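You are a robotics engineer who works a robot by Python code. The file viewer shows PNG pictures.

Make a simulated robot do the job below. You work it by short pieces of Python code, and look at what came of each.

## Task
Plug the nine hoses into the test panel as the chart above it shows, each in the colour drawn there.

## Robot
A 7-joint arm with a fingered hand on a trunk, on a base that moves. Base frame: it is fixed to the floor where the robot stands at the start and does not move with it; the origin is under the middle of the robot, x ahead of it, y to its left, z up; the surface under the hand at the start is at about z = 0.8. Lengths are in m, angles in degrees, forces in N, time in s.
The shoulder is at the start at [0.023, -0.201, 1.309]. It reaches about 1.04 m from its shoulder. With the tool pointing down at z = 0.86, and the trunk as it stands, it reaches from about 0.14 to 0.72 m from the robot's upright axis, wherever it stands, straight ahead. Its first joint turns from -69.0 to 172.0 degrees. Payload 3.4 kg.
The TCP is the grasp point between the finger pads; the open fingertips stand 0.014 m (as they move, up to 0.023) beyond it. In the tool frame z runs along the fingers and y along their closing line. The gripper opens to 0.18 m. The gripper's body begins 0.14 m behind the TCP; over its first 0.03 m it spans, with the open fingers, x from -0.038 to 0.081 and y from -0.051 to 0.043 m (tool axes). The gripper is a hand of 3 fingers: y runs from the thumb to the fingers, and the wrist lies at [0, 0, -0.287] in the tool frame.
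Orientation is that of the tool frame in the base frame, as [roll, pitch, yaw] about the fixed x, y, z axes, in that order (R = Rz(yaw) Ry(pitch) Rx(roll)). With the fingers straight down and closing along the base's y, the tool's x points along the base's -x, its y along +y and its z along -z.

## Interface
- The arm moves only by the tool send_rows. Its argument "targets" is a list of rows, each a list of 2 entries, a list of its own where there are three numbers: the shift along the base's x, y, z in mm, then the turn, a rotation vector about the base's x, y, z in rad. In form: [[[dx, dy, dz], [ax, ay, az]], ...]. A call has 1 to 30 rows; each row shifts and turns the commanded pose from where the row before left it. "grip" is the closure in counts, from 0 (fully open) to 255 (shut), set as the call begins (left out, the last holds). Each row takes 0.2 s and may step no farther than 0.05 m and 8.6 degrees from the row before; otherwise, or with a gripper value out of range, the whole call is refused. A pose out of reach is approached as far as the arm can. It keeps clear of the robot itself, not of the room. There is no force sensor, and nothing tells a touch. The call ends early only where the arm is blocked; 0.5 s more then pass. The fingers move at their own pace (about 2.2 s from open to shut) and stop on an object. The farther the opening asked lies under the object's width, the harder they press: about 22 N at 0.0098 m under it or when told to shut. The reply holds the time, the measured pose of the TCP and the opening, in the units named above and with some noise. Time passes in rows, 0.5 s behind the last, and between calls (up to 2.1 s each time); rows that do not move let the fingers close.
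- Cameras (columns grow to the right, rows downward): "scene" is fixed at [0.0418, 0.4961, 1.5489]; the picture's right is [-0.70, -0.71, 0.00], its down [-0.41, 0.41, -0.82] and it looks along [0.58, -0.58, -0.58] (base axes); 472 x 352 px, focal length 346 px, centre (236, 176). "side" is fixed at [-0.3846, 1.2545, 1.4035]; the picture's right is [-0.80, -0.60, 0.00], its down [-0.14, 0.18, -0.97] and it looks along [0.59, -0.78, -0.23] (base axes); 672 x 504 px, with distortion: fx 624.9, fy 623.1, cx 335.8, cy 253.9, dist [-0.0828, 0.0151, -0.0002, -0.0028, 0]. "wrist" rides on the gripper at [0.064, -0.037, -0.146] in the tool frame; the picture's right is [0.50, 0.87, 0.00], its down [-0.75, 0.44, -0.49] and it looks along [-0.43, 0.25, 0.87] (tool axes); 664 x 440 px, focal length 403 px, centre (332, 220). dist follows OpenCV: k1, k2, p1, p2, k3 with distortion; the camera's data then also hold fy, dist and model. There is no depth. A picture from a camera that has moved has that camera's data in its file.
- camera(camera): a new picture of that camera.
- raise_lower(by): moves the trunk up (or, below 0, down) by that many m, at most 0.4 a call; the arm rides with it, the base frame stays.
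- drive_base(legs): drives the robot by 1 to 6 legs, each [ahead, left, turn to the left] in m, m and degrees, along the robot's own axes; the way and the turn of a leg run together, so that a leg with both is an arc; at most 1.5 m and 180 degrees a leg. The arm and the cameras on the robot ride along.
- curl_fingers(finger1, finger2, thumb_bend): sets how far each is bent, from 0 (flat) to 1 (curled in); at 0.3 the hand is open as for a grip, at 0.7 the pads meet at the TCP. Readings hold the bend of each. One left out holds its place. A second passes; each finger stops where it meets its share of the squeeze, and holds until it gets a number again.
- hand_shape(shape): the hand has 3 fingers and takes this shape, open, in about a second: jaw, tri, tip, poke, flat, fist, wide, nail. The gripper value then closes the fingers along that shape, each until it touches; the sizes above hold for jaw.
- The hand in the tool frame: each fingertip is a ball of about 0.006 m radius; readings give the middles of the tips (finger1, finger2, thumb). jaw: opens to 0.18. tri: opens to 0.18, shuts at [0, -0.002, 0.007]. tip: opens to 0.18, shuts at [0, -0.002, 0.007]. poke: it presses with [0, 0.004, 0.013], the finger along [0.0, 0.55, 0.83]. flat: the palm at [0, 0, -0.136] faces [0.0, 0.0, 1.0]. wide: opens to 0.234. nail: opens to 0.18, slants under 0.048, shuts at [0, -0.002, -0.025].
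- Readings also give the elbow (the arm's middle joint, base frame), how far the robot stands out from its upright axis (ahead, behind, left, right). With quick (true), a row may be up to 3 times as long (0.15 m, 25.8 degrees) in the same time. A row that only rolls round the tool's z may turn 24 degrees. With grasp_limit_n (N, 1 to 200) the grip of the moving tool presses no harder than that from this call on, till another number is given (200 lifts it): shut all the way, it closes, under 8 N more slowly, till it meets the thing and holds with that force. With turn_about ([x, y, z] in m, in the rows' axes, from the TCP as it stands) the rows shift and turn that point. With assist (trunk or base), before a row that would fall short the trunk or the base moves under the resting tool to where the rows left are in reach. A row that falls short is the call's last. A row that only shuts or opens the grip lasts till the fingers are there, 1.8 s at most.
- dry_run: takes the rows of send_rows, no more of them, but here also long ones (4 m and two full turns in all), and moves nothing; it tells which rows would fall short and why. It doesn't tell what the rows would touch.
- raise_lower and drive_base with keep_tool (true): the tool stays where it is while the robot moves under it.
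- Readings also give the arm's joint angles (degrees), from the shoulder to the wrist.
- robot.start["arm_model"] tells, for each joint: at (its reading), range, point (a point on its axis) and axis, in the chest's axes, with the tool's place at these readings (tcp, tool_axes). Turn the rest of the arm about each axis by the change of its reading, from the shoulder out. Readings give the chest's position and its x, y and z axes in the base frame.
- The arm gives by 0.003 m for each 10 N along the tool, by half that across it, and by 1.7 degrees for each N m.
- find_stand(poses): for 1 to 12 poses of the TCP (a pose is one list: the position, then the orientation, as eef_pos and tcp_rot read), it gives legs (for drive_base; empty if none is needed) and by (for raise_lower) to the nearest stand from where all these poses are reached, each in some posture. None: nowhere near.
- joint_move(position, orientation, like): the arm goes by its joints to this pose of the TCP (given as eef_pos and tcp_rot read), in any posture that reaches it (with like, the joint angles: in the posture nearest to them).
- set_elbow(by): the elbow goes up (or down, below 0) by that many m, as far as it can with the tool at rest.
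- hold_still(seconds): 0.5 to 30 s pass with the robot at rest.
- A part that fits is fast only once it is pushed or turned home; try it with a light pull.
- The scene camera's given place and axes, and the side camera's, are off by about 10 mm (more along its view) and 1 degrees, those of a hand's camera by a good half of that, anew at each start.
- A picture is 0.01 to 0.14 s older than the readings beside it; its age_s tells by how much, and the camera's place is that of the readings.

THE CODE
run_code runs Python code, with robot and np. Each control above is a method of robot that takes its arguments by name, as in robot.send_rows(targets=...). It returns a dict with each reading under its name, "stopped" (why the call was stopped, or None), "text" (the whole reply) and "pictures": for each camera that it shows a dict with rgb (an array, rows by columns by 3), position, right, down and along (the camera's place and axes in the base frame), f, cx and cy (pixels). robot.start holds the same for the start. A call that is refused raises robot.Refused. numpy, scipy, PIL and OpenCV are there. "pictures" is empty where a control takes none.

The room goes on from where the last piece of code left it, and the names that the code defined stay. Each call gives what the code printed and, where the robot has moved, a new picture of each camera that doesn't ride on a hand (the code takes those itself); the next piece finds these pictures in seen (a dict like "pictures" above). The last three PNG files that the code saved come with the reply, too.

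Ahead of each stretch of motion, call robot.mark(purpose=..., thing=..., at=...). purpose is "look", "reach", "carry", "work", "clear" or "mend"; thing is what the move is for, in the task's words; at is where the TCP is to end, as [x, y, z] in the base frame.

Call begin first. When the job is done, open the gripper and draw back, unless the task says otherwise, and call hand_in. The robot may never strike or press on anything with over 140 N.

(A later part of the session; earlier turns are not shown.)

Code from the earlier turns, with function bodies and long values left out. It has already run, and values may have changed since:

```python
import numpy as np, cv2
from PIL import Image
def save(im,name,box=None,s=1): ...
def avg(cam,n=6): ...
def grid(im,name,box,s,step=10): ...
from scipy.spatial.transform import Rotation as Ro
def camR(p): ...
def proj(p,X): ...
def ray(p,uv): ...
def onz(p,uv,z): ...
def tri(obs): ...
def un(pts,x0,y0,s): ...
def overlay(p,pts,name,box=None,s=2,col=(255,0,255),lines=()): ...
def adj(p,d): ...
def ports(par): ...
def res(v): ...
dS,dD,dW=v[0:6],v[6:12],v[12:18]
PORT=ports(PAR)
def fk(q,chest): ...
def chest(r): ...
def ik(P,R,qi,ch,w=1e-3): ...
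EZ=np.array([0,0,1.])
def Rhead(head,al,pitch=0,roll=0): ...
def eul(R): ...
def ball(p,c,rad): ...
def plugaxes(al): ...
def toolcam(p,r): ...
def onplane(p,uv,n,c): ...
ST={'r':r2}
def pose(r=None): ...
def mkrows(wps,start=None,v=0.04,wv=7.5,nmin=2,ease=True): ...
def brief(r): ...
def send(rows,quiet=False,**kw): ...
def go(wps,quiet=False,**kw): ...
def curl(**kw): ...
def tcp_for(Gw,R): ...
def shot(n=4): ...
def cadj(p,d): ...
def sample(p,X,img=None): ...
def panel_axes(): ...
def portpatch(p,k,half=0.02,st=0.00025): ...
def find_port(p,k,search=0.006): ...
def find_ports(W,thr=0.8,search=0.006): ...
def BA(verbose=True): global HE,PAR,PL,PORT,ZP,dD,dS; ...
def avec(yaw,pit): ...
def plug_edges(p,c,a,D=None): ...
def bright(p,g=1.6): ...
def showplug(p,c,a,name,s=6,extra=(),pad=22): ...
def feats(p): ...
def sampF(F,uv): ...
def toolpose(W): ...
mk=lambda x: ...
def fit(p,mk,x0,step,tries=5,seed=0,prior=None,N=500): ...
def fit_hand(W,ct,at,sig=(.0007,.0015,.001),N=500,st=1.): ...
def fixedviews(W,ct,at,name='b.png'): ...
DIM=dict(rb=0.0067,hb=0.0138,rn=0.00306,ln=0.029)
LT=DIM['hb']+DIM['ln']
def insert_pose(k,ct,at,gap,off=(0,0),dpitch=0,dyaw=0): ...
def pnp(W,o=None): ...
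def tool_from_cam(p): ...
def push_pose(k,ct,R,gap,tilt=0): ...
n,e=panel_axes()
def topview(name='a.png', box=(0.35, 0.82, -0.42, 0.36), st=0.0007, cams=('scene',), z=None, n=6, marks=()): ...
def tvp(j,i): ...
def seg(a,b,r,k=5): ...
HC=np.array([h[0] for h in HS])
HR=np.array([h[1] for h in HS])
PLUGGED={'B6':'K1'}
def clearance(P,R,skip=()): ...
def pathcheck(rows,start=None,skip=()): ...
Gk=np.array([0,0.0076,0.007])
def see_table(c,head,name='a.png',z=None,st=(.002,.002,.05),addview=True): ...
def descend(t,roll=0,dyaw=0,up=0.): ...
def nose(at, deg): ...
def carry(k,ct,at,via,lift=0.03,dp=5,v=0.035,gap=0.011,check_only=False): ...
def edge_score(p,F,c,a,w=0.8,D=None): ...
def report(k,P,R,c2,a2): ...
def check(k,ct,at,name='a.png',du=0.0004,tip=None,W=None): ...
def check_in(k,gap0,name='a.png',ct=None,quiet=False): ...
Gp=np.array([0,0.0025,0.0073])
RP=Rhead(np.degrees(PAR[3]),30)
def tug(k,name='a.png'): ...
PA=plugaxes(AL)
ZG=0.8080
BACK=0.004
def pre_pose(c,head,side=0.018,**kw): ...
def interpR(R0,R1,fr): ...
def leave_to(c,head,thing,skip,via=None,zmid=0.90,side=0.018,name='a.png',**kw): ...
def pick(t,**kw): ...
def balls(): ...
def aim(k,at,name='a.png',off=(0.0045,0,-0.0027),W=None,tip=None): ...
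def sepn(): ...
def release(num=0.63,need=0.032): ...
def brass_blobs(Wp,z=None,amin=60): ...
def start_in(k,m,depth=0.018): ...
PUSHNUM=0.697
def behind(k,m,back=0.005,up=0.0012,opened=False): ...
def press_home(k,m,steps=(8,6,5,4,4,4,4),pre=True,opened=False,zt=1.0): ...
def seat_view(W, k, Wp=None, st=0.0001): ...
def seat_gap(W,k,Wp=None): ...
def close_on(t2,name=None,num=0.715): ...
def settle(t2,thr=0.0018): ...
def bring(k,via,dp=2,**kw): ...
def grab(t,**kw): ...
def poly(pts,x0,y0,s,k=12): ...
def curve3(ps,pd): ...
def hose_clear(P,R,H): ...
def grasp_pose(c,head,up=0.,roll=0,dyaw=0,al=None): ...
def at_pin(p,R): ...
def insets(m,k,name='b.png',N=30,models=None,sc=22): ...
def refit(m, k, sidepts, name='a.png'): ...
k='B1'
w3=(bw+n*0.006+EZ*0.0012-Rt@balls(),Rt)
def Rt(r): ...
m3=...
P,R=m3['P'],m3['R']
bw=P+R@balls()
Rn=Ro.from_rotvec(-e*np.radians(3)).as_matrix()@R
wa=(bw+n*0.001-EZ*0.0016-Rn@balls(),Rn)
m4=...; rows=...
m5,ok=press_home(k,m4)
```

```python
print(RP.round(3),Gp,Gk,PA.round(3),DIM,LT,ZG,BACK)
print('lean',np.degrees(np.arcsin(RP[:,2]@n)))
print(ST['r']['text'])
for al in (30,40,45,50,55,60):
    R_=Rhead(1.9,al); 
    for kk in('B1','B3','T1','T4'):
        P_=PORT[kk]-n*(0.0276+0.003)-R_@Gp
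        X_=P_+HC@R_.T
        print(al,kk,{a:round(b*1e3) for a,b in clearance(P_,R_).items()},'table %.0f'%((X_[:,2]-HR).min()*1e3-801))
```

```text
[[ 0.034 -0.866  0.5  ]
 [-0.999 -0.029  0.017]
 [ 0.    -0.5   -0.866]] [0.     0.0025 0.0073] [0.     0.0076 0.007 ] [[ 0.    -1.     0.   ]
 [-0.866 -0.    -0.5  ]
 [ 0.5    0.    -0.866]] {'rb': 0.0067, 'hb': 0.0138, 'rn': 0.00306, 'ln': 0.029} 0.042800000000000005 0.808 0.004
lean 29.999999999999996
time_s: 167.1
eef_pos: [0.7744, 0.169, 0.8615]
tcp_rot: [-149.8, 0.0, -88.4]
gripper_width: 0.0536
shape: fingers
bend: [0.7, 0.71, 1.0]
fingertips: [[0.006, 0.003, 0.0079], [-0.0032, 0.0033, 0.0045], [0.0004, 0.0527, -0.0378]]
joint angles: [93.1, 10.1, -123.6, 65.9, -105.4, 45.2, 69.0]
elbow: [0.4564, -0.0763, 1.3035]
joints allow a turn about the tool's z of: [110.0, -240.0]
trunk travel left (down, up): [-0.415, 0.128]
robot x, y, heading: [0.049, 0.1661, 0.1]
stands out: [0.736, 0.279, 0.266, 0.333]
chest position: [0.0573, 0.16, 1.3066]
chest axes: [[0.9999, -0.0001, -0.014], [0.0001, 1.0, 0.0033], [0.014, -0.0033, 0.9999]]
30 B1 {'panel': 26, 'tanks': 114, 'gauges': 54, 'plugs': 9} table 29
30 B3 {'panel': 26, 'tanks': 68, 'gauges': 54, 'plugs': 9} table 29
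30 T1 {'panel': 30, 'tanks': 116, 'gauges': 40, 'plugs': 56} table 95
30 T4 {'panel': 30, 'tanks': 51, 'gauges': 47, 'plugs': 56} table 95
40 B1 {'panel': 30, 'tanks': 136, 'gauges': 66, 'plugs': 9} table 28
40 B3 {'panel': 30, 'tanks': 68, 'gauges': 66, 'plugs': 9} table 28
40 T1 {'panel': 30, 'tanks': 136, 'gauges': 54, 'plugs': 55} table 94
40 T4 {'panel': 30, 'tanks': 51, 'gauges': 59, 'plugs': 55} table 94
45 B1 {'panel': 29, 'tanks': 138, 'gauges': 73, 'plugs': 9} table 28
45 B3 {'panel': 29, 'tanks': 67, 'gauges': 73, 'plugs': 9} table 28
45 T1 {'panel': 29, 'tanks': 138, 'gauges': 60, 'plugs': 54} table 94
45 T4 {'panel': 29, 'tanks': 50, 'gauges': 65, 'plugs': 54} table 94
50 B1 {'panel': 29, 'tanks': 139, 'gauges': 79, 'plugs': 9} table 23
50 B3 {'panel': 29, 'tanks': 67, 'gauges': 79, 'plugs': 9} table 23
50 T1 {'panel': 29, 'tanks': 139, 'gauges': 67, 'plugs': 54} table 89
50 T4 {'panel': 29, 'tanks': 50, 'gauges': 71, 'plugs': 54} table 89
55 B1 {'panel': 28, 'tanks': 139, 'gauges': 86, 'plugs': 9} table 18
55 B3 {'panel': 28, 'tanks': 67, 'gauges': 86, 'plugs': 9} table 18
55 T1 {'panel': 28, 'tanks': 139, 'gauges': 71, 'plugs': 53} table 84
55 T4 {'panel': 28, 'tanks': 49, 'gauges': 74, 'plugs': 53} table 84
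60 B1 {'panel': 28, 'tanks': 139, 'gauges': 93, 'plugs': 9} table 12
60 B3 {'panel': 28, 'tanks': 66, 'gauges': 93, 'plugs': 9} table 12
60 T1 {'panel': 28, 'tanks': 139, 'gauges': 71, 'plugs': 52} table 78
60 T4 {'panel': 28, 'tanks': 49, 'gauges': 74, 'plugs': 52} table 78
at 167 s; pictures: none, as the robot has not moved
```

```python
robot.mark(purpose='mend',thing=ST['thing'],at=(PORT[k]+[-0.045,0,0.008]).round(3).tolist())
m5['gap']=0.0096
m6=behind(k,m5,back=0.003,up=0.002)
def pstep(k,m,s_,dz=None,de=None,zt=0.5,name='a.png',P0=None):
    if dz is None: dz=float(np.clip(zt-m['balls'][2]*1e3,-2,2))*0.8
    if de is None: de=float(np.clip(-m['balls']@e*1e3,-1,1))*0.5
    nr=int(np.ceil(abs(s_)/3.5)) or 1; d=n*s_+EZ*dz+e*de
    r=send([[(d/nr).round(2).tolist(),[0,0,0]]]*nr,quiet=True); ST['cmd']=ST['cmd']+d
    m=check_in(k,max(0,m['gap']-s_*0.0004),name); lag=ST['cmd']-(m['P']-ST['P0'])*1e3
    tp=np.array(ST['r']['fingertips'][:2]); B_=m['P']+tp@m['R'].T-(m['P']+m['R']@m['ct'])
    print('   cmd %.1f'%(ST['cmd']@n),'lag n,e,z',np.round([lag@n,lag@e,lag[2]],1),'each ball',[np.round([b@n*1e3,b@e*1e3,b[2]*1e3],1).tolist() for b in B_],r['stopped'] or '')
    m['lag']=lag@n; return m
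if m6:
    ST['P0']=m6['P']; ST['cmd']=np.zeros(3)
    robot.mark(purpose='work',thing=ST['thing'],at=(PORT[k]+[-0.03,0,0.008]).round(3).tolist())
    m7=pstep(k,m6,6)
```

```text
curl [[0.0189, 0.0111, 0.0078], [-0.0195, 0.0115, 0.007], [0.0004, 0.0527, -0.0378]] [0.63, 0.63, 1.0] [0.7727, 0.1715, 0.8577]
gap 9.9 yaw 0.2 pitch 0.1 sc 19 np 3 | balls from centre n,e,z [-0.3  0.3  4.2] | tips [[18.9, 11.1, 7.8], [-19.5, 11.5, 7.0]]
behind err [ 0.9 -0.6  1. ]
curl [[0.0093, 0.0045, 0.0068], [-0.0086, 0.0044, 0.007], [0.0004, 0.0527, -0.0378]] [0.69, 0.69, 1.0] [0.7476, 0.1704, 0.8514]
gap 9.4 yaw 1.1 pitch -0.4 sc 18 np 2 | balls from centre n,e,z [-19.9   0.2   1.3] | tips [[9.3, 4.5, 6.8], [-8.6, 4.4, 7.0]]
gap 9.3 yaw 0.5 pitch 0.2 sc 17 np 2 | balls from centre n,e,z [-16.4  -0.    0.3] | tips [[9.2, 5.3, 8.2], [-9.1, 6.0, 7.5]]
   cmd 6.0 lag n,e,z [ 1.8  0.3 -0.8] each ball [[-16.0, -9.2, 0.1], [-16.8, 9.1, 0.4]]
at 172 s; pictures: scene, side, b.png, a.png
```

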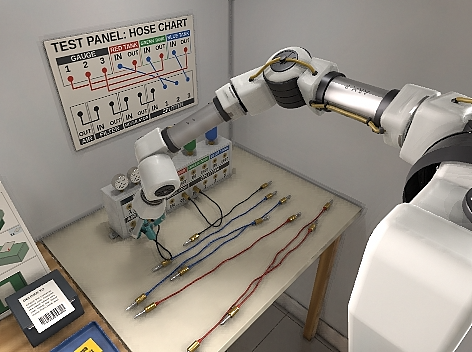

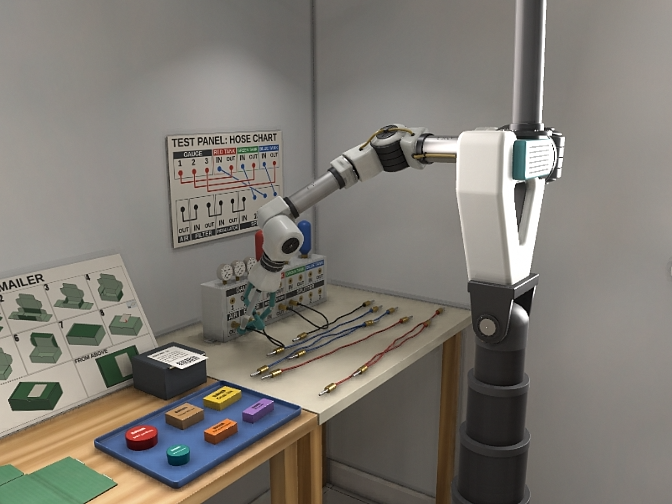

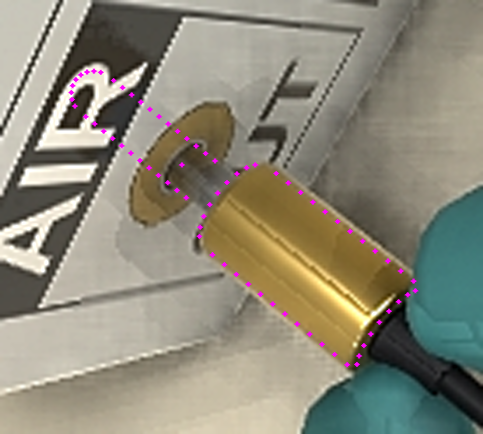

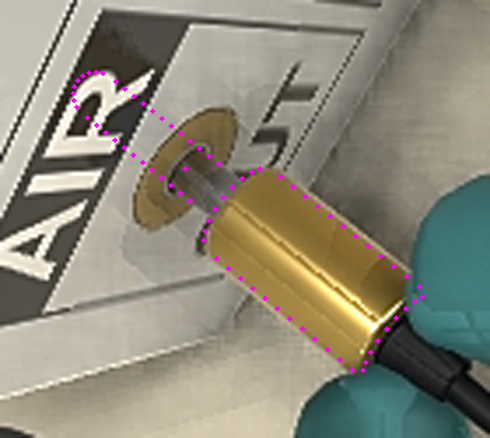

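```python
curl(finger1=0.74,finger2=0.74)
m8=pstep(k,m7,5,dz=0.8,de=0)
if abs(m8['balls'][2])<0.003 and m8['gap']>0.001: m8=pstep(k,m8,4,name='b.png')
```

```text
curl [[0.0085, 0.0028, 0.0077], [-0.0087, 0.0027, 0.0078], [0.0004, 0.0527, -0.0378]] [0.69, 0.69, 1.0] [0.7494, 0.1706, 0.8513]
gap 6.4 yaw -0.2 pitch -0.2 sc 15 np 1 | balls from centre n,e,z [-16.3   0.6  -0.5] | tips [[8.0, 4.0, 7.7], [-7.1, 3.9, 6.7]]
   cmd 11.0 lag n,e,z [ 4.9 -1.3  2. ] each ball [[-16.2, -7.0, -0.9], [-16.5, 8.1, -0.0]] 
gap 1.2 yaw -0.5 pitch 0.0 sc 14 np 1 | balls from centre n,e,z [-17.5  -0.    1.3] | tips [[8.0, 4.0, 7.7], [-8.4, 3.8, 7.3]]
   cmd 15.0 lag n,e,z [5.1 0.1 0.9] each ball [[-17.5, -8.2, 1.1], [-17.5, 8.2, 1.5]]
at 174 s; pictures: scene, side, a.png, b.png
```

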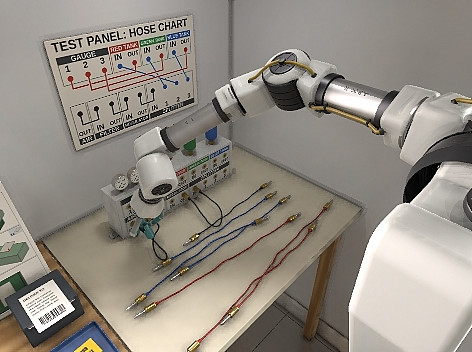

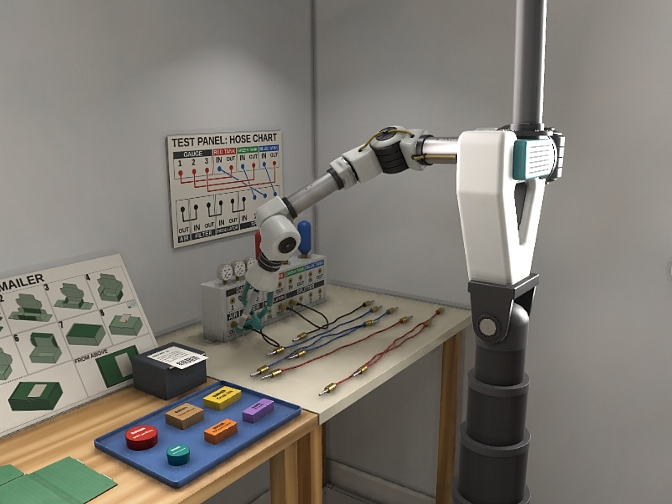

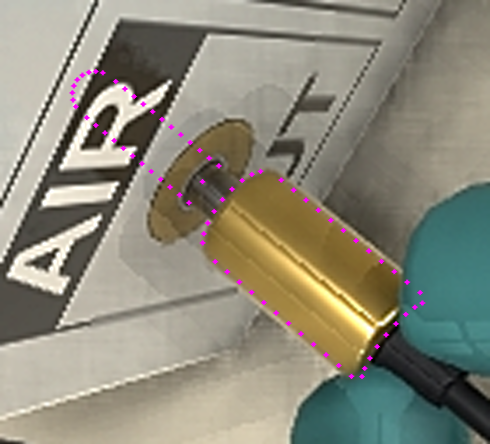

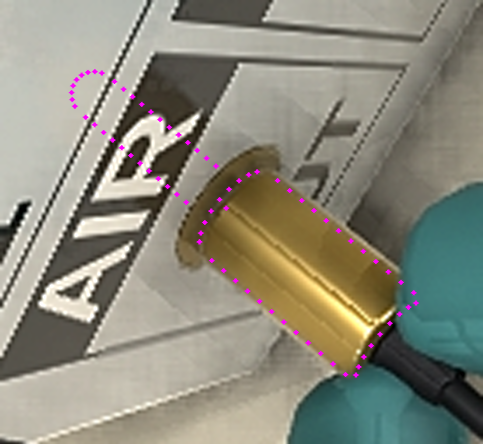

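```python
m8=pstep(k,m8,3.5); print(seat_gap(m8['W'],k,m8['Wp']))
curl(finger1=PUSHNUM,finger2=PUSHNUM)
m9=tug(k,'a.png'); print(seat_gap(m9['W'],k,m9['Wp'])); Image.fromarray(np.concatenate([seat_view(m9['W'],k,m9['Wp']),seat_view(m9['W'],'B2',m9['Wp'])],0)).save('b.png')
topview('c.png')
```

```text
gap -0.8 yaw -0.5 pitch -0.0 sc 14 np 2 | balls from centre n,e,z [-17.    0.1   0.8] | tips [[8.0, 4.0, 7.7], [-8.4, 3.8, 7.3]]
   cmd 18.5 lag n,e,z [6.  0.1 0.7] each ball [[-17.0, -8.1, 0.6], [-17.0, 8.3, 1.0]] 
[-2.3 -2.5 -2.5 -2.3 -2.3]
curl [[0.0097, 0.0047, 0.0087], [-0.0089, 0.0051, 0.0078], [0.0004, 0.0527, -0.0378]] [0.68, 0.68, 1.0] [0.7613, 0.1704, 0.8502]
gap 0.1 yaw 0.5 pitch -0.1 sc 17 np 1 | balls from centre n,e,z [-28.2   0.4  -2.4] | tips [[7.7, 11.6, 8.0], [-8.4, 9.8, 7.1]]
[-2.7 -2.9 -2.7 -2.5 -2.6]
at 177 s; pictures: scene, side, a.png, b.png, c.png
```

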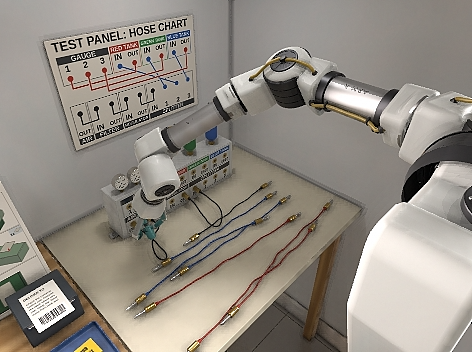

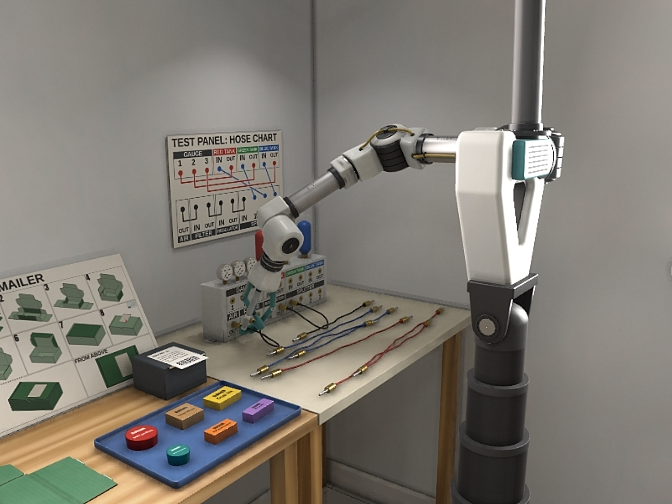

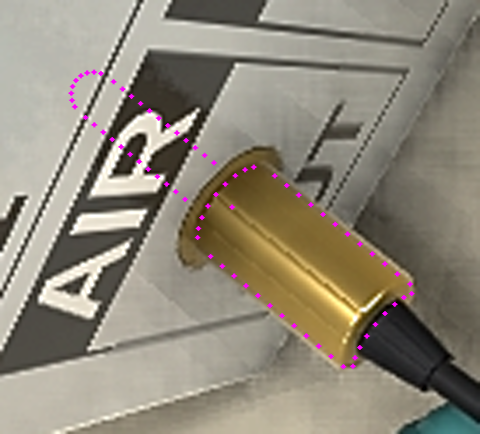

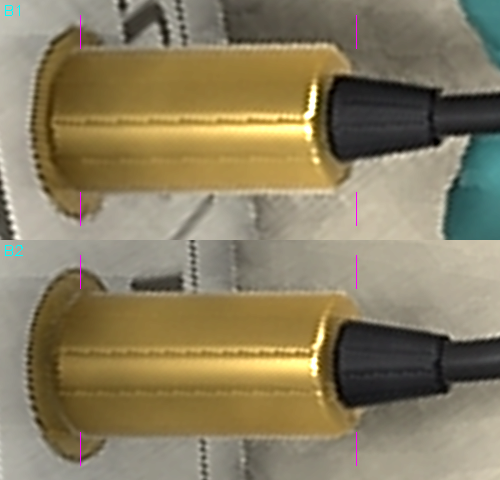

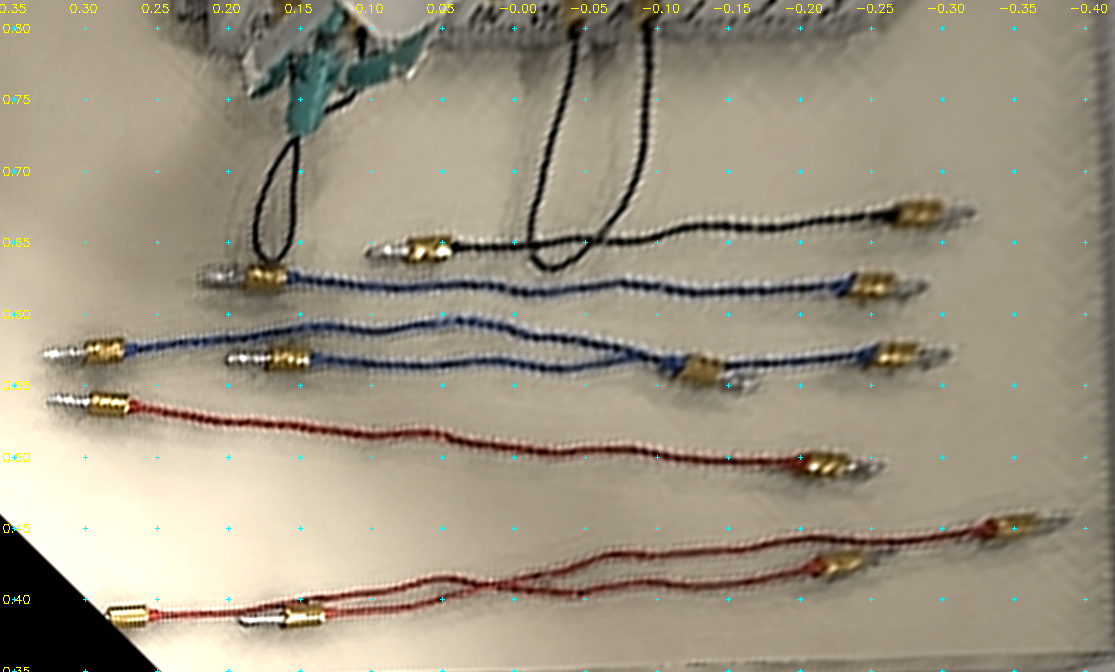

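```python
PLUGGED['B1']=1
W=shot(12); Wp,o=pnp(W); print(list(o)); print('B1',seat_gap(W,'B1',Wp),'B2',seat_gap(W,'B2',Wp))
Image.fromarray(np.clip(W['rgb']*1.5,0,255).astype(np.uint8)).resize((1328,880),Image.BICUBIC).save('a.png')
Image.fromarray(np.concatenate([seat_view(W,kk,Wp) for kk in('B1','B2')],0)).resize((1000,960),Image.BICUBIC).save('b.png')
for cam,d in(('side',dD),('scene',dS)):
    p=adj(avg(cam,12),d); u=proj(p,np.array([0.72,0.10,0.84]))[0].astype(int); globals()['im_'+cam]=np.array(Image.fromarray(p['rgb'][u[1]-35:u[1]+35,u[0]-60:u[0]+60]).resize((960,560),Image.BICUBIC))
Image.fromarray(np.concatenate([im_side,im_scene],0)).save('c.png')
```

```text
['T1']
B1 [-2.7 -2.9 -2.8 -2.4 -2.5] B2 [-1.2 -2.2 -1.9 -1.9 -1.8]
at 177 s; pictures: a.png, b.png, c.png
```

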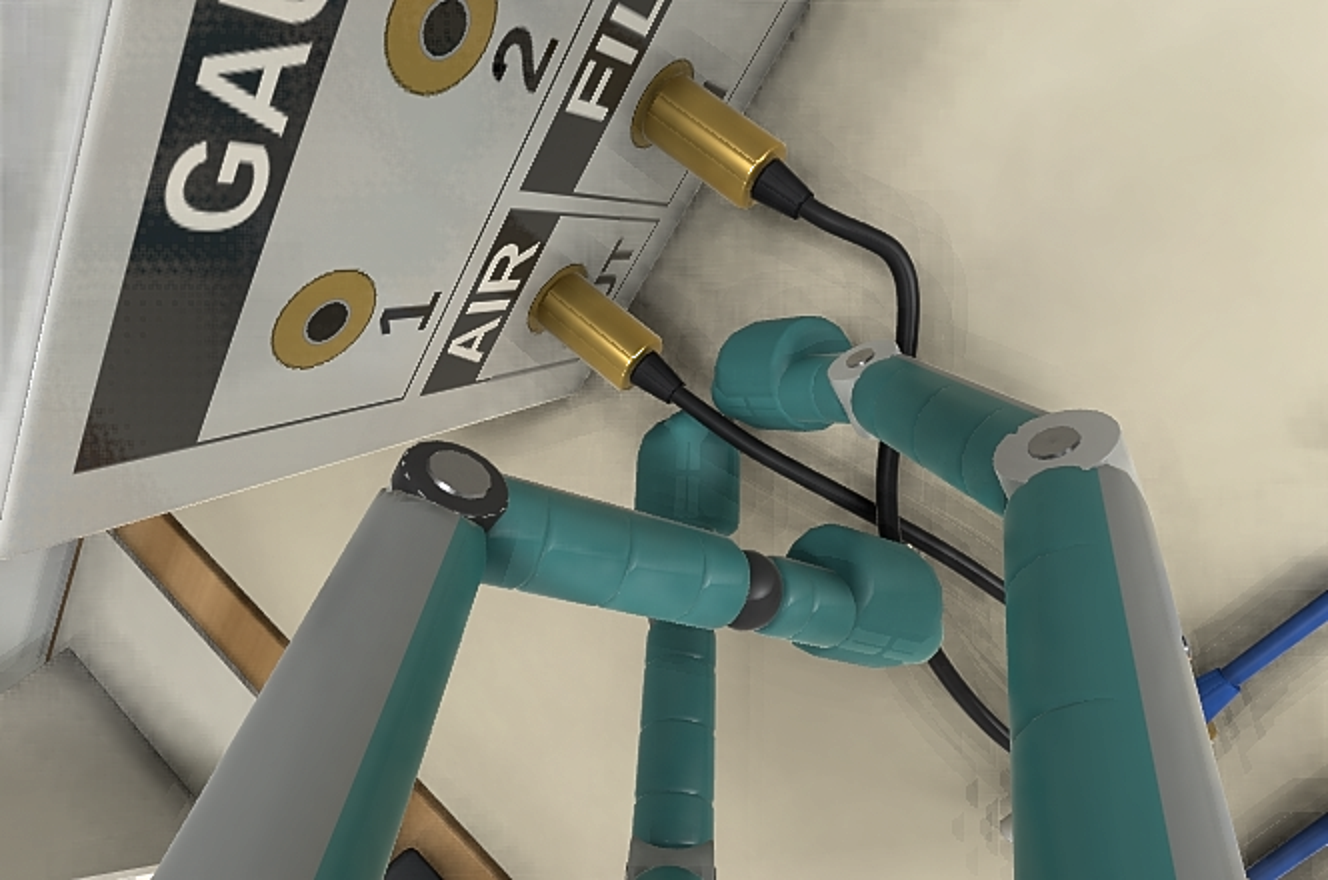

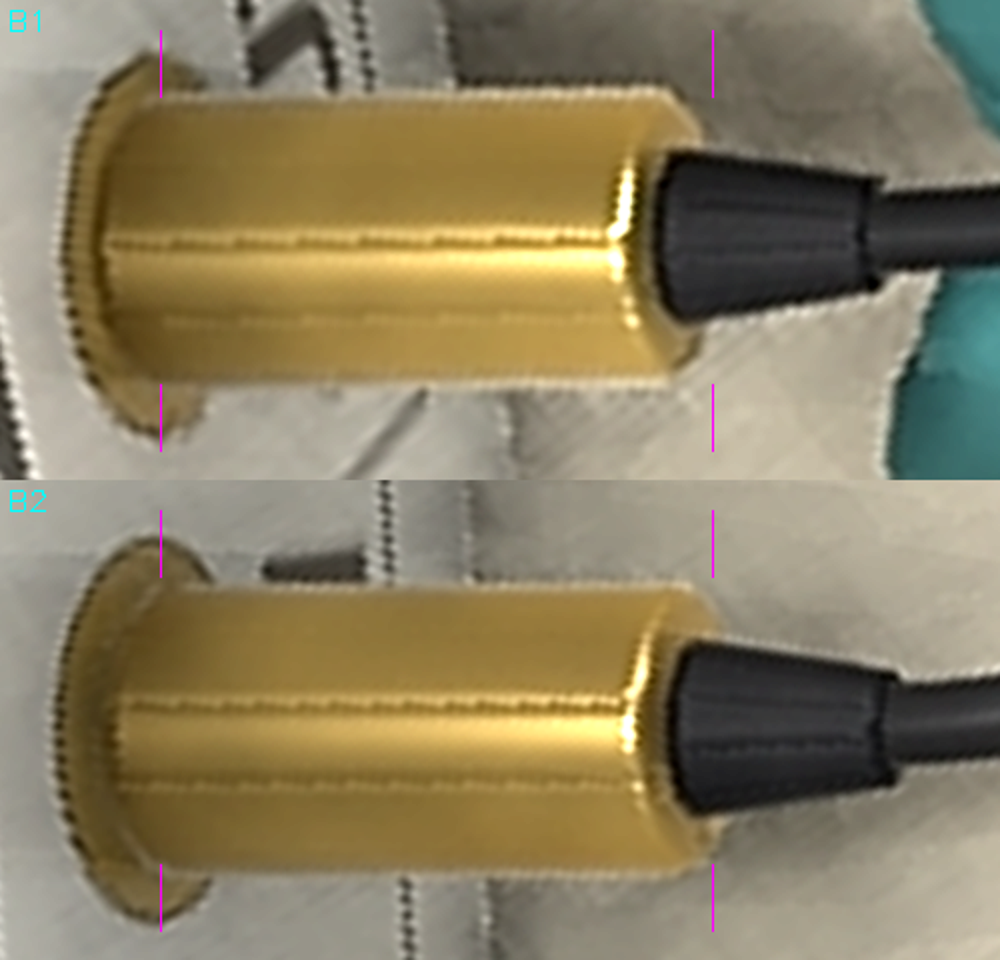

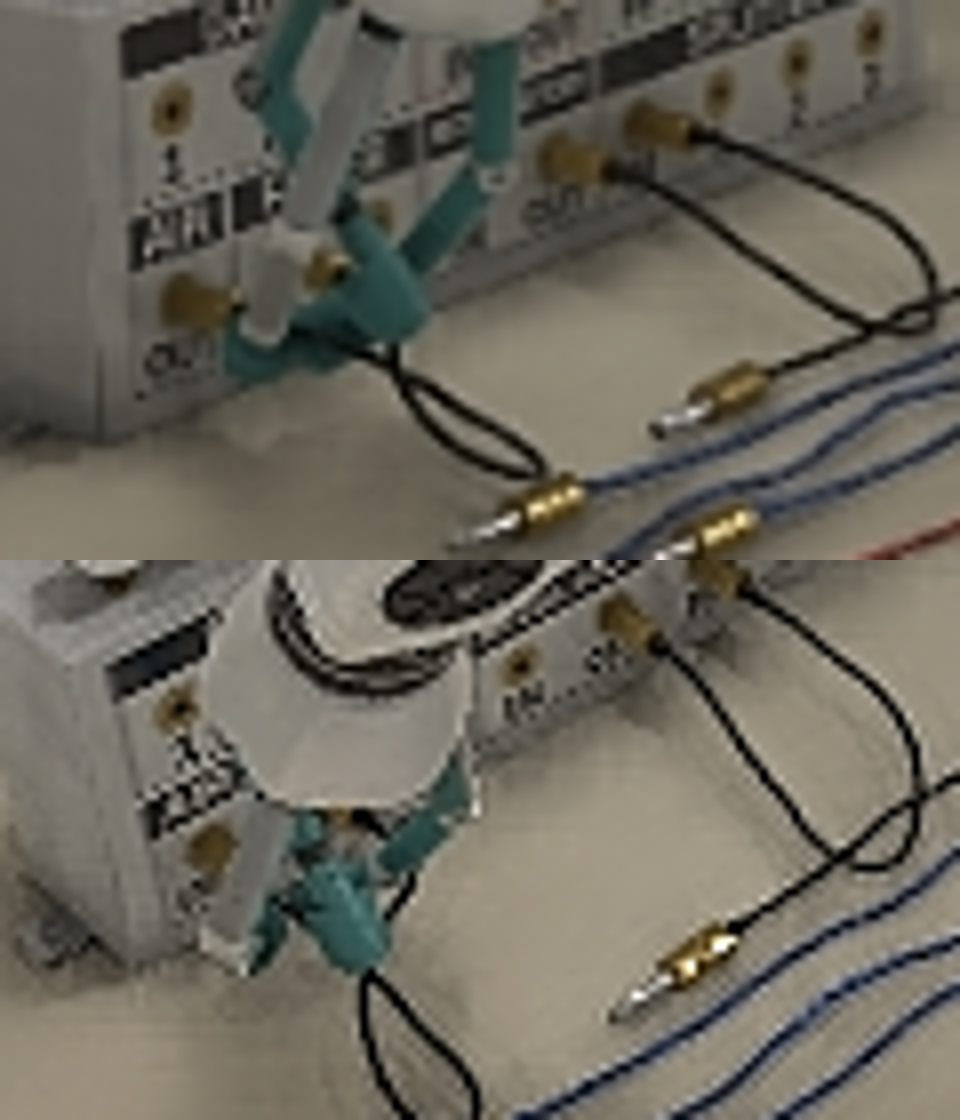

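```python
def push_pose(k,gap,back=0.003,up=0.0012): return (PORT[k]-n*(gap+2*DIM['hb']+back)+EZ*up-RP@Gp,RP)
P,R=tool_from_cam(Wp); print(P,pose()[0])
tg=push_pose('B2',0.001,0.004,0.0015)
wps=[(P+EZ*0.022,R),(tg[0]+EZ*0.022-n*0.004,RP),tg]
rows=mkrows(wps,start=(P,R),v=0.014); cl=pathcheck(rows,skip=('B1','B2')); print(len(rows),robot.dry_run(targets=rows)['text'].split('\n')[0])
robot.mark(purpose='clear',thing='black hose',at=wps[0][0].round(3).tolist())
curl(finger1=0.64,finger2=0.64)
robot.mark(purpose='mend',thing='black hose',at=tg[0].round(3).tolist())
send(rows,quiet=True); k='B2'
m=check_in(k,0.001,'a.png')
```

```text
[0.75291549 0.17181541 0.85043032] [0.7524 0.17   0.8513]
clearance mm {'panel': 29, 'tanks': 90, 'gauges': 48, 'plugs': 92}
8 every row is in reach
curl [[0.0168, 0.0096, 0.0069], [-0.0167, 0.0096, 0.0073], [0.0004, 0.0527, -0.0378]] [0.64, 0.64, 1.0] [0.7515, 0.1702, 0.8519]
gap 1.0 yaw 0.0 pitch -0.1 sc 18 np 3 | balls from centre n,e,z [-25.9  -1.1  -0.7] | tips [[16.8, 9.6, 6.9], [-16.7, 9.6, 7.3]]
at 180 s; pictures: scene, side, a.png
```

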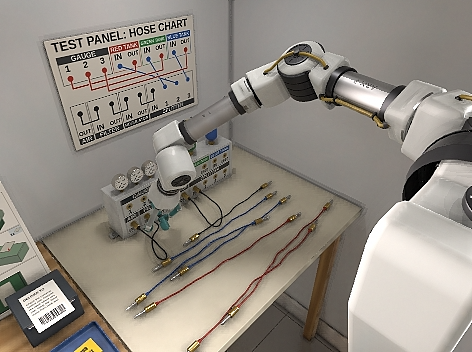

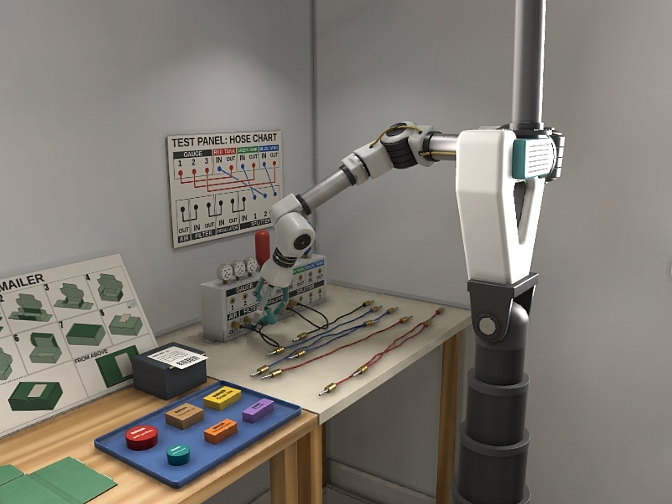

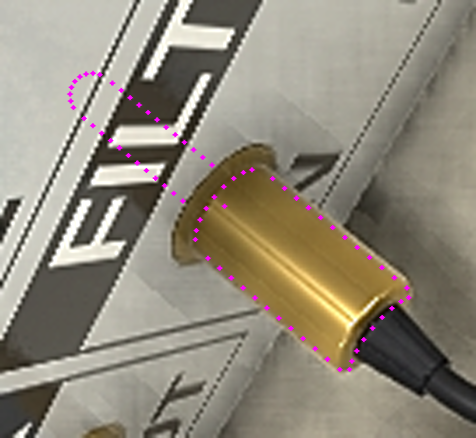

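```python
def closed_balls(m):  # where the balls' middle will be, from the barrel's centre, once they are closed on the collar
    b=m['P']+m['R']@np.array([0,0.0033,0.0075])-(m['P']+m['R']@m['ct']); return np.array([b@n,b@e,b[2]])*1e3
def seat(k,m,first=None):
    b=closed_balls(m); d=np.array([-18.3,0,0.7])-b; print('closed balls would be',b.round(1))
    if abs(d[0])>2 or abs(d[1])>1.5 or abs(d[2])>1.2: send([[(n*d[0]+e*d[1]+EZ*d[2]).round(2).tolist(),[0,0,0]]],quiet=True)
    curl(finger1=0.74,finger2=0.74)
    m=check_in(k,m['gap'],'b.png'); ST['P0']=m['P']; ST['cmd']=np.zeros(3)
    if sepn()<0.013 or sepn()>0.021 or abs(m['balls'][2])>0.0035: print('CHECK',sepn()); return m,False
    s_=first or max(5,min(9,m['gap']*1e3)); 
    for i in range(7):
        m=pstep(k,m,s_,dz=(float(np.clip(0.7-m['balls'][2]*1e3,-1.5,1.5))*0.7+(0.8 if i==0 else 0)))
        if m['gap']<0.0003 and m['lag']>4.5: break
        if m['lag']>8.5 or abs(m['balls'][2])>0.0045 or m['balls']@n>-0.0135 or sepn()<0.012: print('CHECK'); return m,False
        s_=float(np.clip(m['gap']*1e3+6.5-m['lag'],2.5,7))
    else: return m,False
    print('gauge',seat_gap(m['W'],k,m['Wp']))
    curl(finger1=PUSHNUM,finger2=PUSHNUM)
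    m=tug(k,'a.png'); g=seat_gap(m['W'],k,m['Wp']); print('gauge after pull',g); ok=m['gap']<0.0007
    if ok: PLUGGED[k]=1
    print('HOME' if ok else 'NOT HOME'); return m,ok
m,ok=seat('B2',m,first=7)
```

```text
closed balls would be [-20.3  -1.1   2.1]
curl [[0.0069, 0.0019, 0.004], [-0.0069, 0.0018, 0.0048], [0.0004, 0.0527, -0.0378]] [0.7, 0.7, 1.0] [0.7568, 0.124, 0.8492]
gap 0.5 yaw -0.8 pitch -0.2 sc 15 np 3 | balls from centre n,e,z [-20.3   0.3   3.1] | tips [[6.9, 1.9, 4.0], [-6.9, 1.8, 4.8]]
gap -0.0 yaw 0.1 pitch -0.0 sc 16 np 3 | balls from centre n,e,z [-19.3   0.6   3.7] | tips [[6.3, 3.8, 3.9], [-5.8, 3.4, 3.8]]
   cmd 7.0 lag n,e,z [ 3.6 -0.5 -1.2] each ball [[-19.4, -5.4, 3.6], [-19.1, 6.7, 3.9]] 
gap -0.2 yaw -0.4 pitch 0.2 sc 16 np 3 | balls from centre n,e,z [-19.1   0.7   3.1] | tips [[6.3, 3.8, 3.9], [-5.6, 4.3, 4.6]]
   cmd 9.9 lag n,e,z [ 5.9 -1.  -2.2] each ball [[-19.0, -5.3, 3.5], [-19.1, 6.6, 2.6]] 
gauge [-1.9 -1.9 -1.7 -1.5 -1.3]
curl [[0.0131, 0.0047, 0.0083], [-0.0081, 0.0072, 0.0055], [0.0004, 0.0527, -0.0378]] [0.67, 0.69, 1.0] [0.7653, 0.1259, 0.8475]
gap 0.5 yaw -0.7 pitch -0.1 sc 17 np 3 | balls from centre n,e,z [-25.6   0.6  -0.8] | tips [[8.6, 4.4, 6.8], [-8.3, 3.3, 6.4]]
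gauge after pull [-2.6 -2.6 -2.1 -1.9 -2. ]
HOME
at 186 s; pictures: scene, side, b.png, a.png
```

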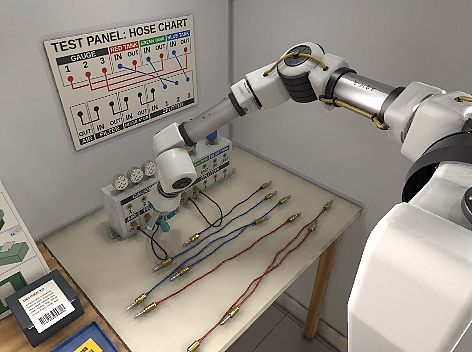

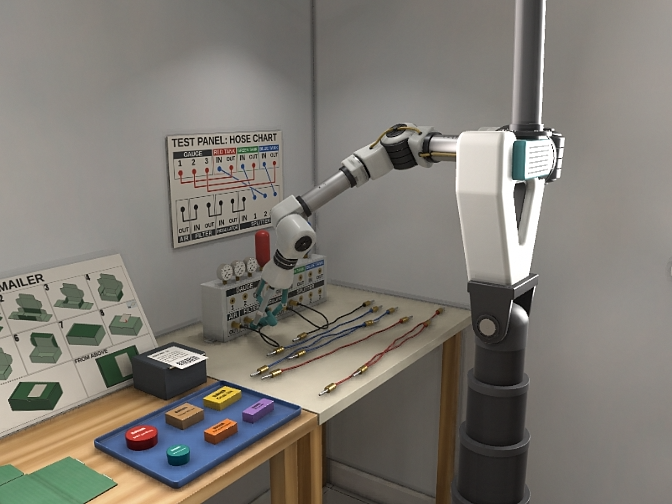

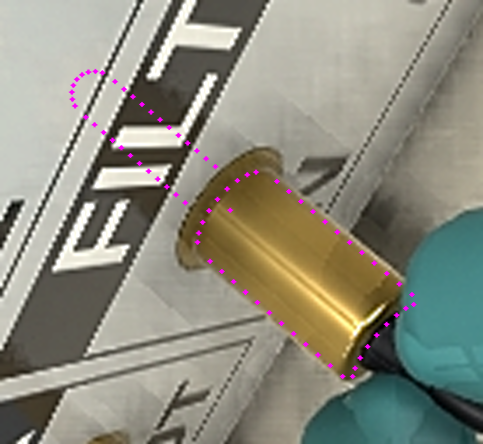

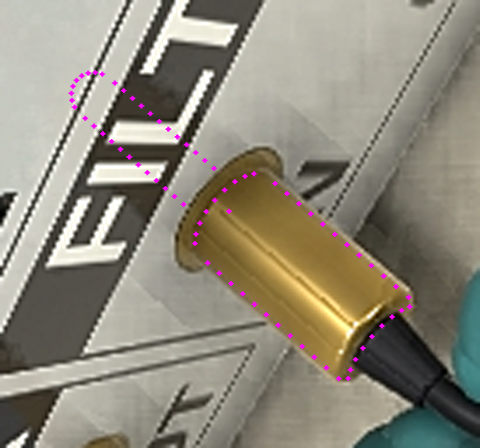

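```python
W=shot(12); Wp,o=pnp(W); print(list(o))
ims=[seat_view(m9['W'],'B1',m9['Wp']),seat_view(W,'B2',Wp),seat_view(m8['W'],'B1',m8['Wp'])]
Image.fromarray(np.concatenate(ims,0)).resize((900,1296),Image.BICUBIC).save('b.png')
print(seat_gap(W,'B2',Wp))
for w_,kk in((m9['Wp'],'B1'),(Wp,'B2')):
    v=w_['position']-PORT[kk]; print(kk,np.round([v@n,v@e,v[2]],4))
```

```text
['T1', 'T2', 'B3']
[-2.6 -2.6 -2.1 -1.9 -2. ]
B1 [-0.0799 -0.0674  0.1572]
B2 [-0.0825 -0.0656  0.1551]
at 186 s; pictures: b.png
```

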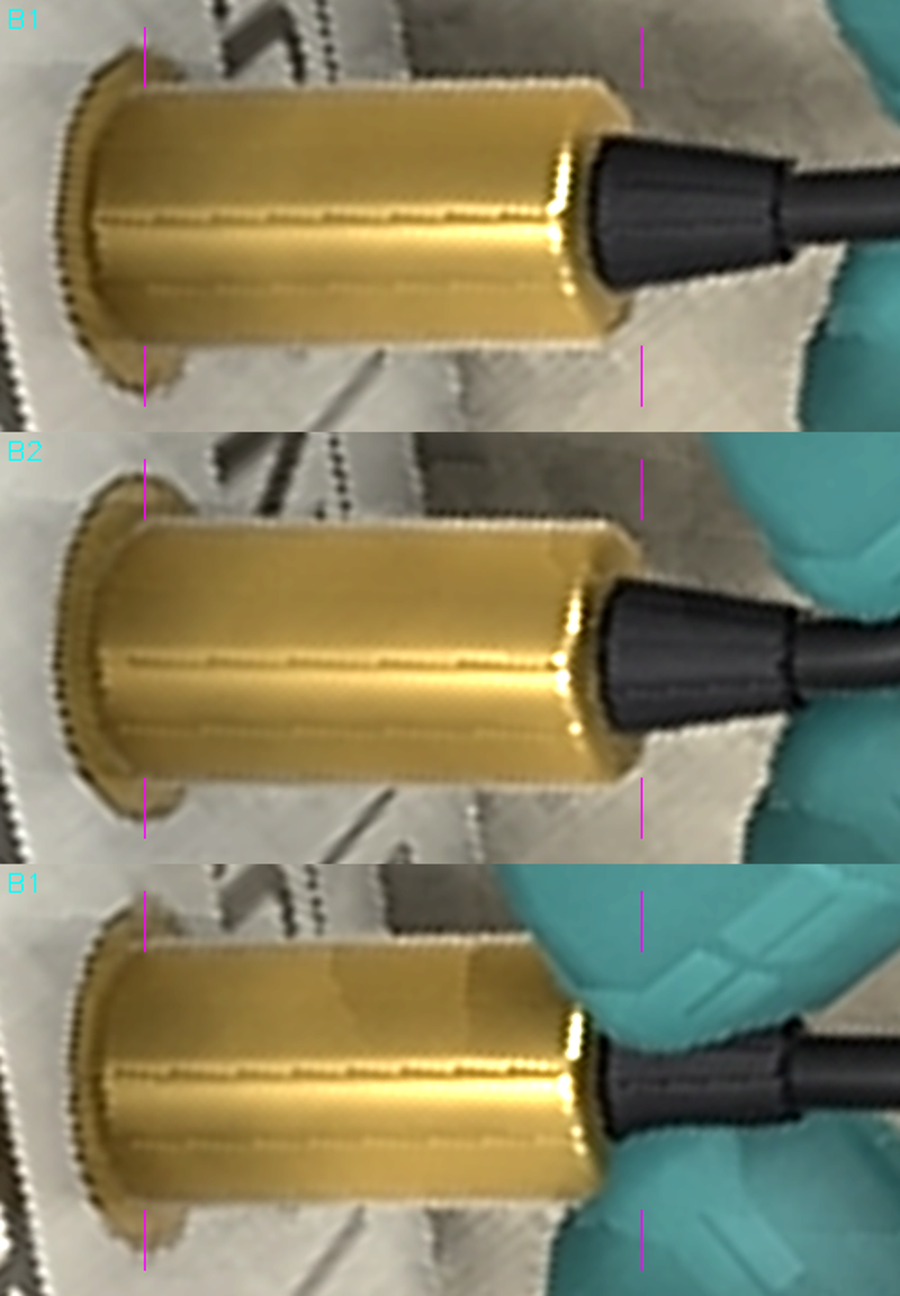

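```python
def seat(k,m,opened=False):
    m=behind(k,m,back=0.003,up=0.0015,opened=opened)
    if m is None: print('CHECK behind'); return None,False
    ST['P0']=m['P']; ST['cmd']=np.zeros(3)
    s_=float(np.clip(-m['balls']@n*1e3-13.8,4,10)); m=pstep(k,m,s_)
    if abs(m['balls'][2])>0.003 or abs(m['balls']@e)>0.003: print('CHECK'); return m,False
    curl(finger1=0.74,finger2=0.74)
    return drive(k,m,6)
def drive(k,m,s_):
    for i in range(7):
        m=pstep(k,m,s_,dz=(float(np.clip(0.6-m['balls'][2]*1e3,-1.5,1.5))*0.7+(0.6 if i==0 else 0)))
        if m['gap']<0.0003 and m['lag']>4.5: break
        if m['lag']>8.5 or abs(m['balls'][2])>0.0045 or m['balls']@n>-0.0138 or sepn()<0.012: print('CHECK'); return m,False
        s_=float(np.clip(m['gap']*1e3+7-m['lag'],2.5,6))
    else: return m,False
    print('gauge',seat_gap(m['W'],k,m['Wp']))
    curl(finger1=PUSHNUM,finger2=PUSHNUM)
    m=tug(k,'a.png'); g=seat_gap(m['W'],k,m['Wp']); print('gauge after pull',g); ok=m['gap']<0.0009
    if ok: PLUGGED[k]=1
    print('HOME' if ok else 'NOT HOME'); return m,ok
t=leave_to((0.643,0.058),93,'black hose',('B2',),via=[((0.68,0.085,0.885),0.55)])
```

```text
at grasp {'panel': 65, 'tanks': 83, 'gauges': 83, 'plugs': 49}
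clearance mm {'panel': 37, 'tanks': 64, 'gauges': 59, 'plugs': 17}
14 every row is in reach
curl [[0.0174, 0.0101, 0.007], [-0.0167, 0.0097, 0.0062], [0.0004, 0.0527, -0.0378]] [0.64, 0.64, 1.0] [0.7517, 0.1234, 0.8493]
t 191.1 pos [0.6592, 0.0496, 0.8568] rot [-149.7, 0.1, 2.5] stopped None 
  tips [[0.0174, 0.0101, 0.007], [-0.0167, 0.0097, 0.0062], [0.0004, 0.0527, -0.0378]] [0.64, 0.64, 1.0] 
  q [76.8, 40.9, -103.4, 66.5, -58.1, 56.6, -81.8] elbow [0.3711, -0.2618, 1.2244]
plug [0.6471 0.0607 0.8076] head 94.1 score 30.0 ports 0 tool [0.6591 0.0499 0.8568] read [0.6592 0.0496 0.8568]
at 191 s; pictures: scene, side, a.png
```

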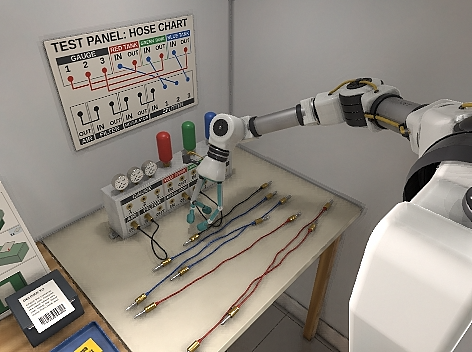

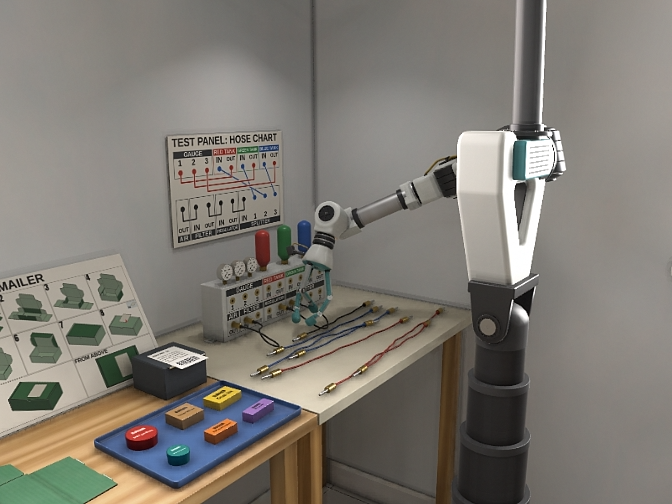

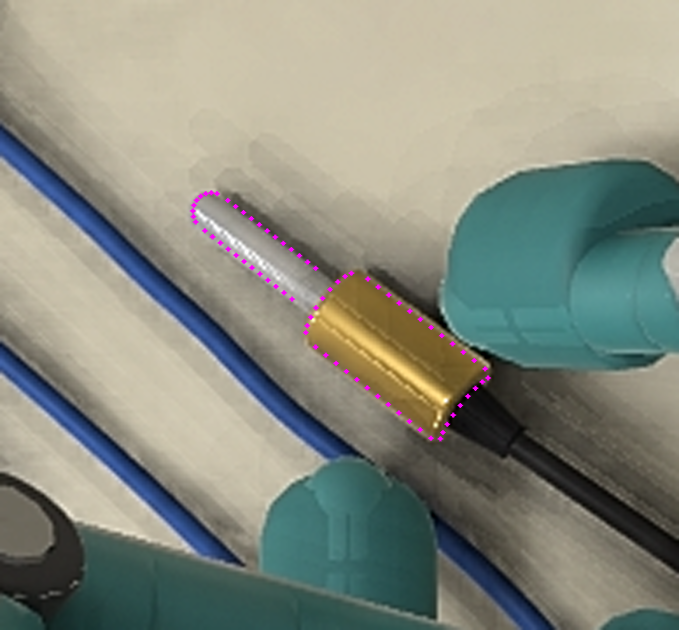

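```python
def grab(t,num=0.73,**kw):
    t2=descend(t,**kw); ST['t2']=t2; f=PA.T@(t2['ct']-Gk); ST['held']=False
    if t2['score']<20 or abs(f[1])>0.004 or f[2]<-0.004: print('CHECK'); return False
    settle(t2,0.0017); ST['ct'],ST['at']=close_on(t2,'b.png',num=num); return ST['held']
if grab(t,up=0.0004):
    print('pitch in hand',np.degrees(np.arcsin((PA.T@ST['at'])[2])))
    m=bring('B3',[((0.685,0.07,0.858),0.5)],lift=0.022,dp=2)
```

```text
down: err [ 1.6 -1.3  0.8] [[0.0169, 0.0083, 0.0069], [-0.0168, 0.0094, 0.0076]] None
plug [0.6469 0.0596 0.8076] head 94.7 score 28.8 ports 0 tool [0.6479 0.0591 0.8171] read [0.6488 0.0585 0.8191]
barrel centre from pinch f,l,u [3.7 1.  0.4] yaw in hand 0.5
curl [[0.0116, 0.0045, 0.0057], [-0.0123, 0.0049, 0.0055], [0.0004, 0.0527, -0.0378]] [0.67, 0.68, 1.0] [0.6507, 0.0594, 0.8154]
shift f,l,u mm [ 0.52 -0.7  -0.02] yaw,pitch [-1.1  1.1] from [0.5 0.3] score 27.1
sep 23.9 centre from balls f,l,u [ 4.3 -0.7 -1. ] balls z 0.8083
pitch in hand 1.0556790879927214
clearance mm {'panel': 46, 'tanks': 75, 'gauges': 70, 'plugs': 24}
15 every row is in reach
t 197.4 pos [0.7364, 0.0745, 0.8524] rot [-153.4, 0.0, -86.5] stopped None 
  tips [[0.0112, 0.0045, 0.0054], [-0.0123, 0.0049, 0.0055], [0.0004, 0.0527, -0.0378]] [0.68, 0.67, 1.0] 
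  q [93.0, 24.7, -122.4, 77.7, -108.0, 44.4, 63.6] elbow [0.4325, -0.173, 1.3109]
ports 5 shift f,l,u mm [-0.13 -0.61 -0.04] yaw,pitch in hand [0.2 6.1] score 24.8
 tip n,e,z [-12.4   0.7   2.7] centre e,z -0.6 0.7 yaw 1.7 pitch 2.7
box [224 102] x4.5
at 197 s; pictures: scene, side, a.png, b.png, c.png
```

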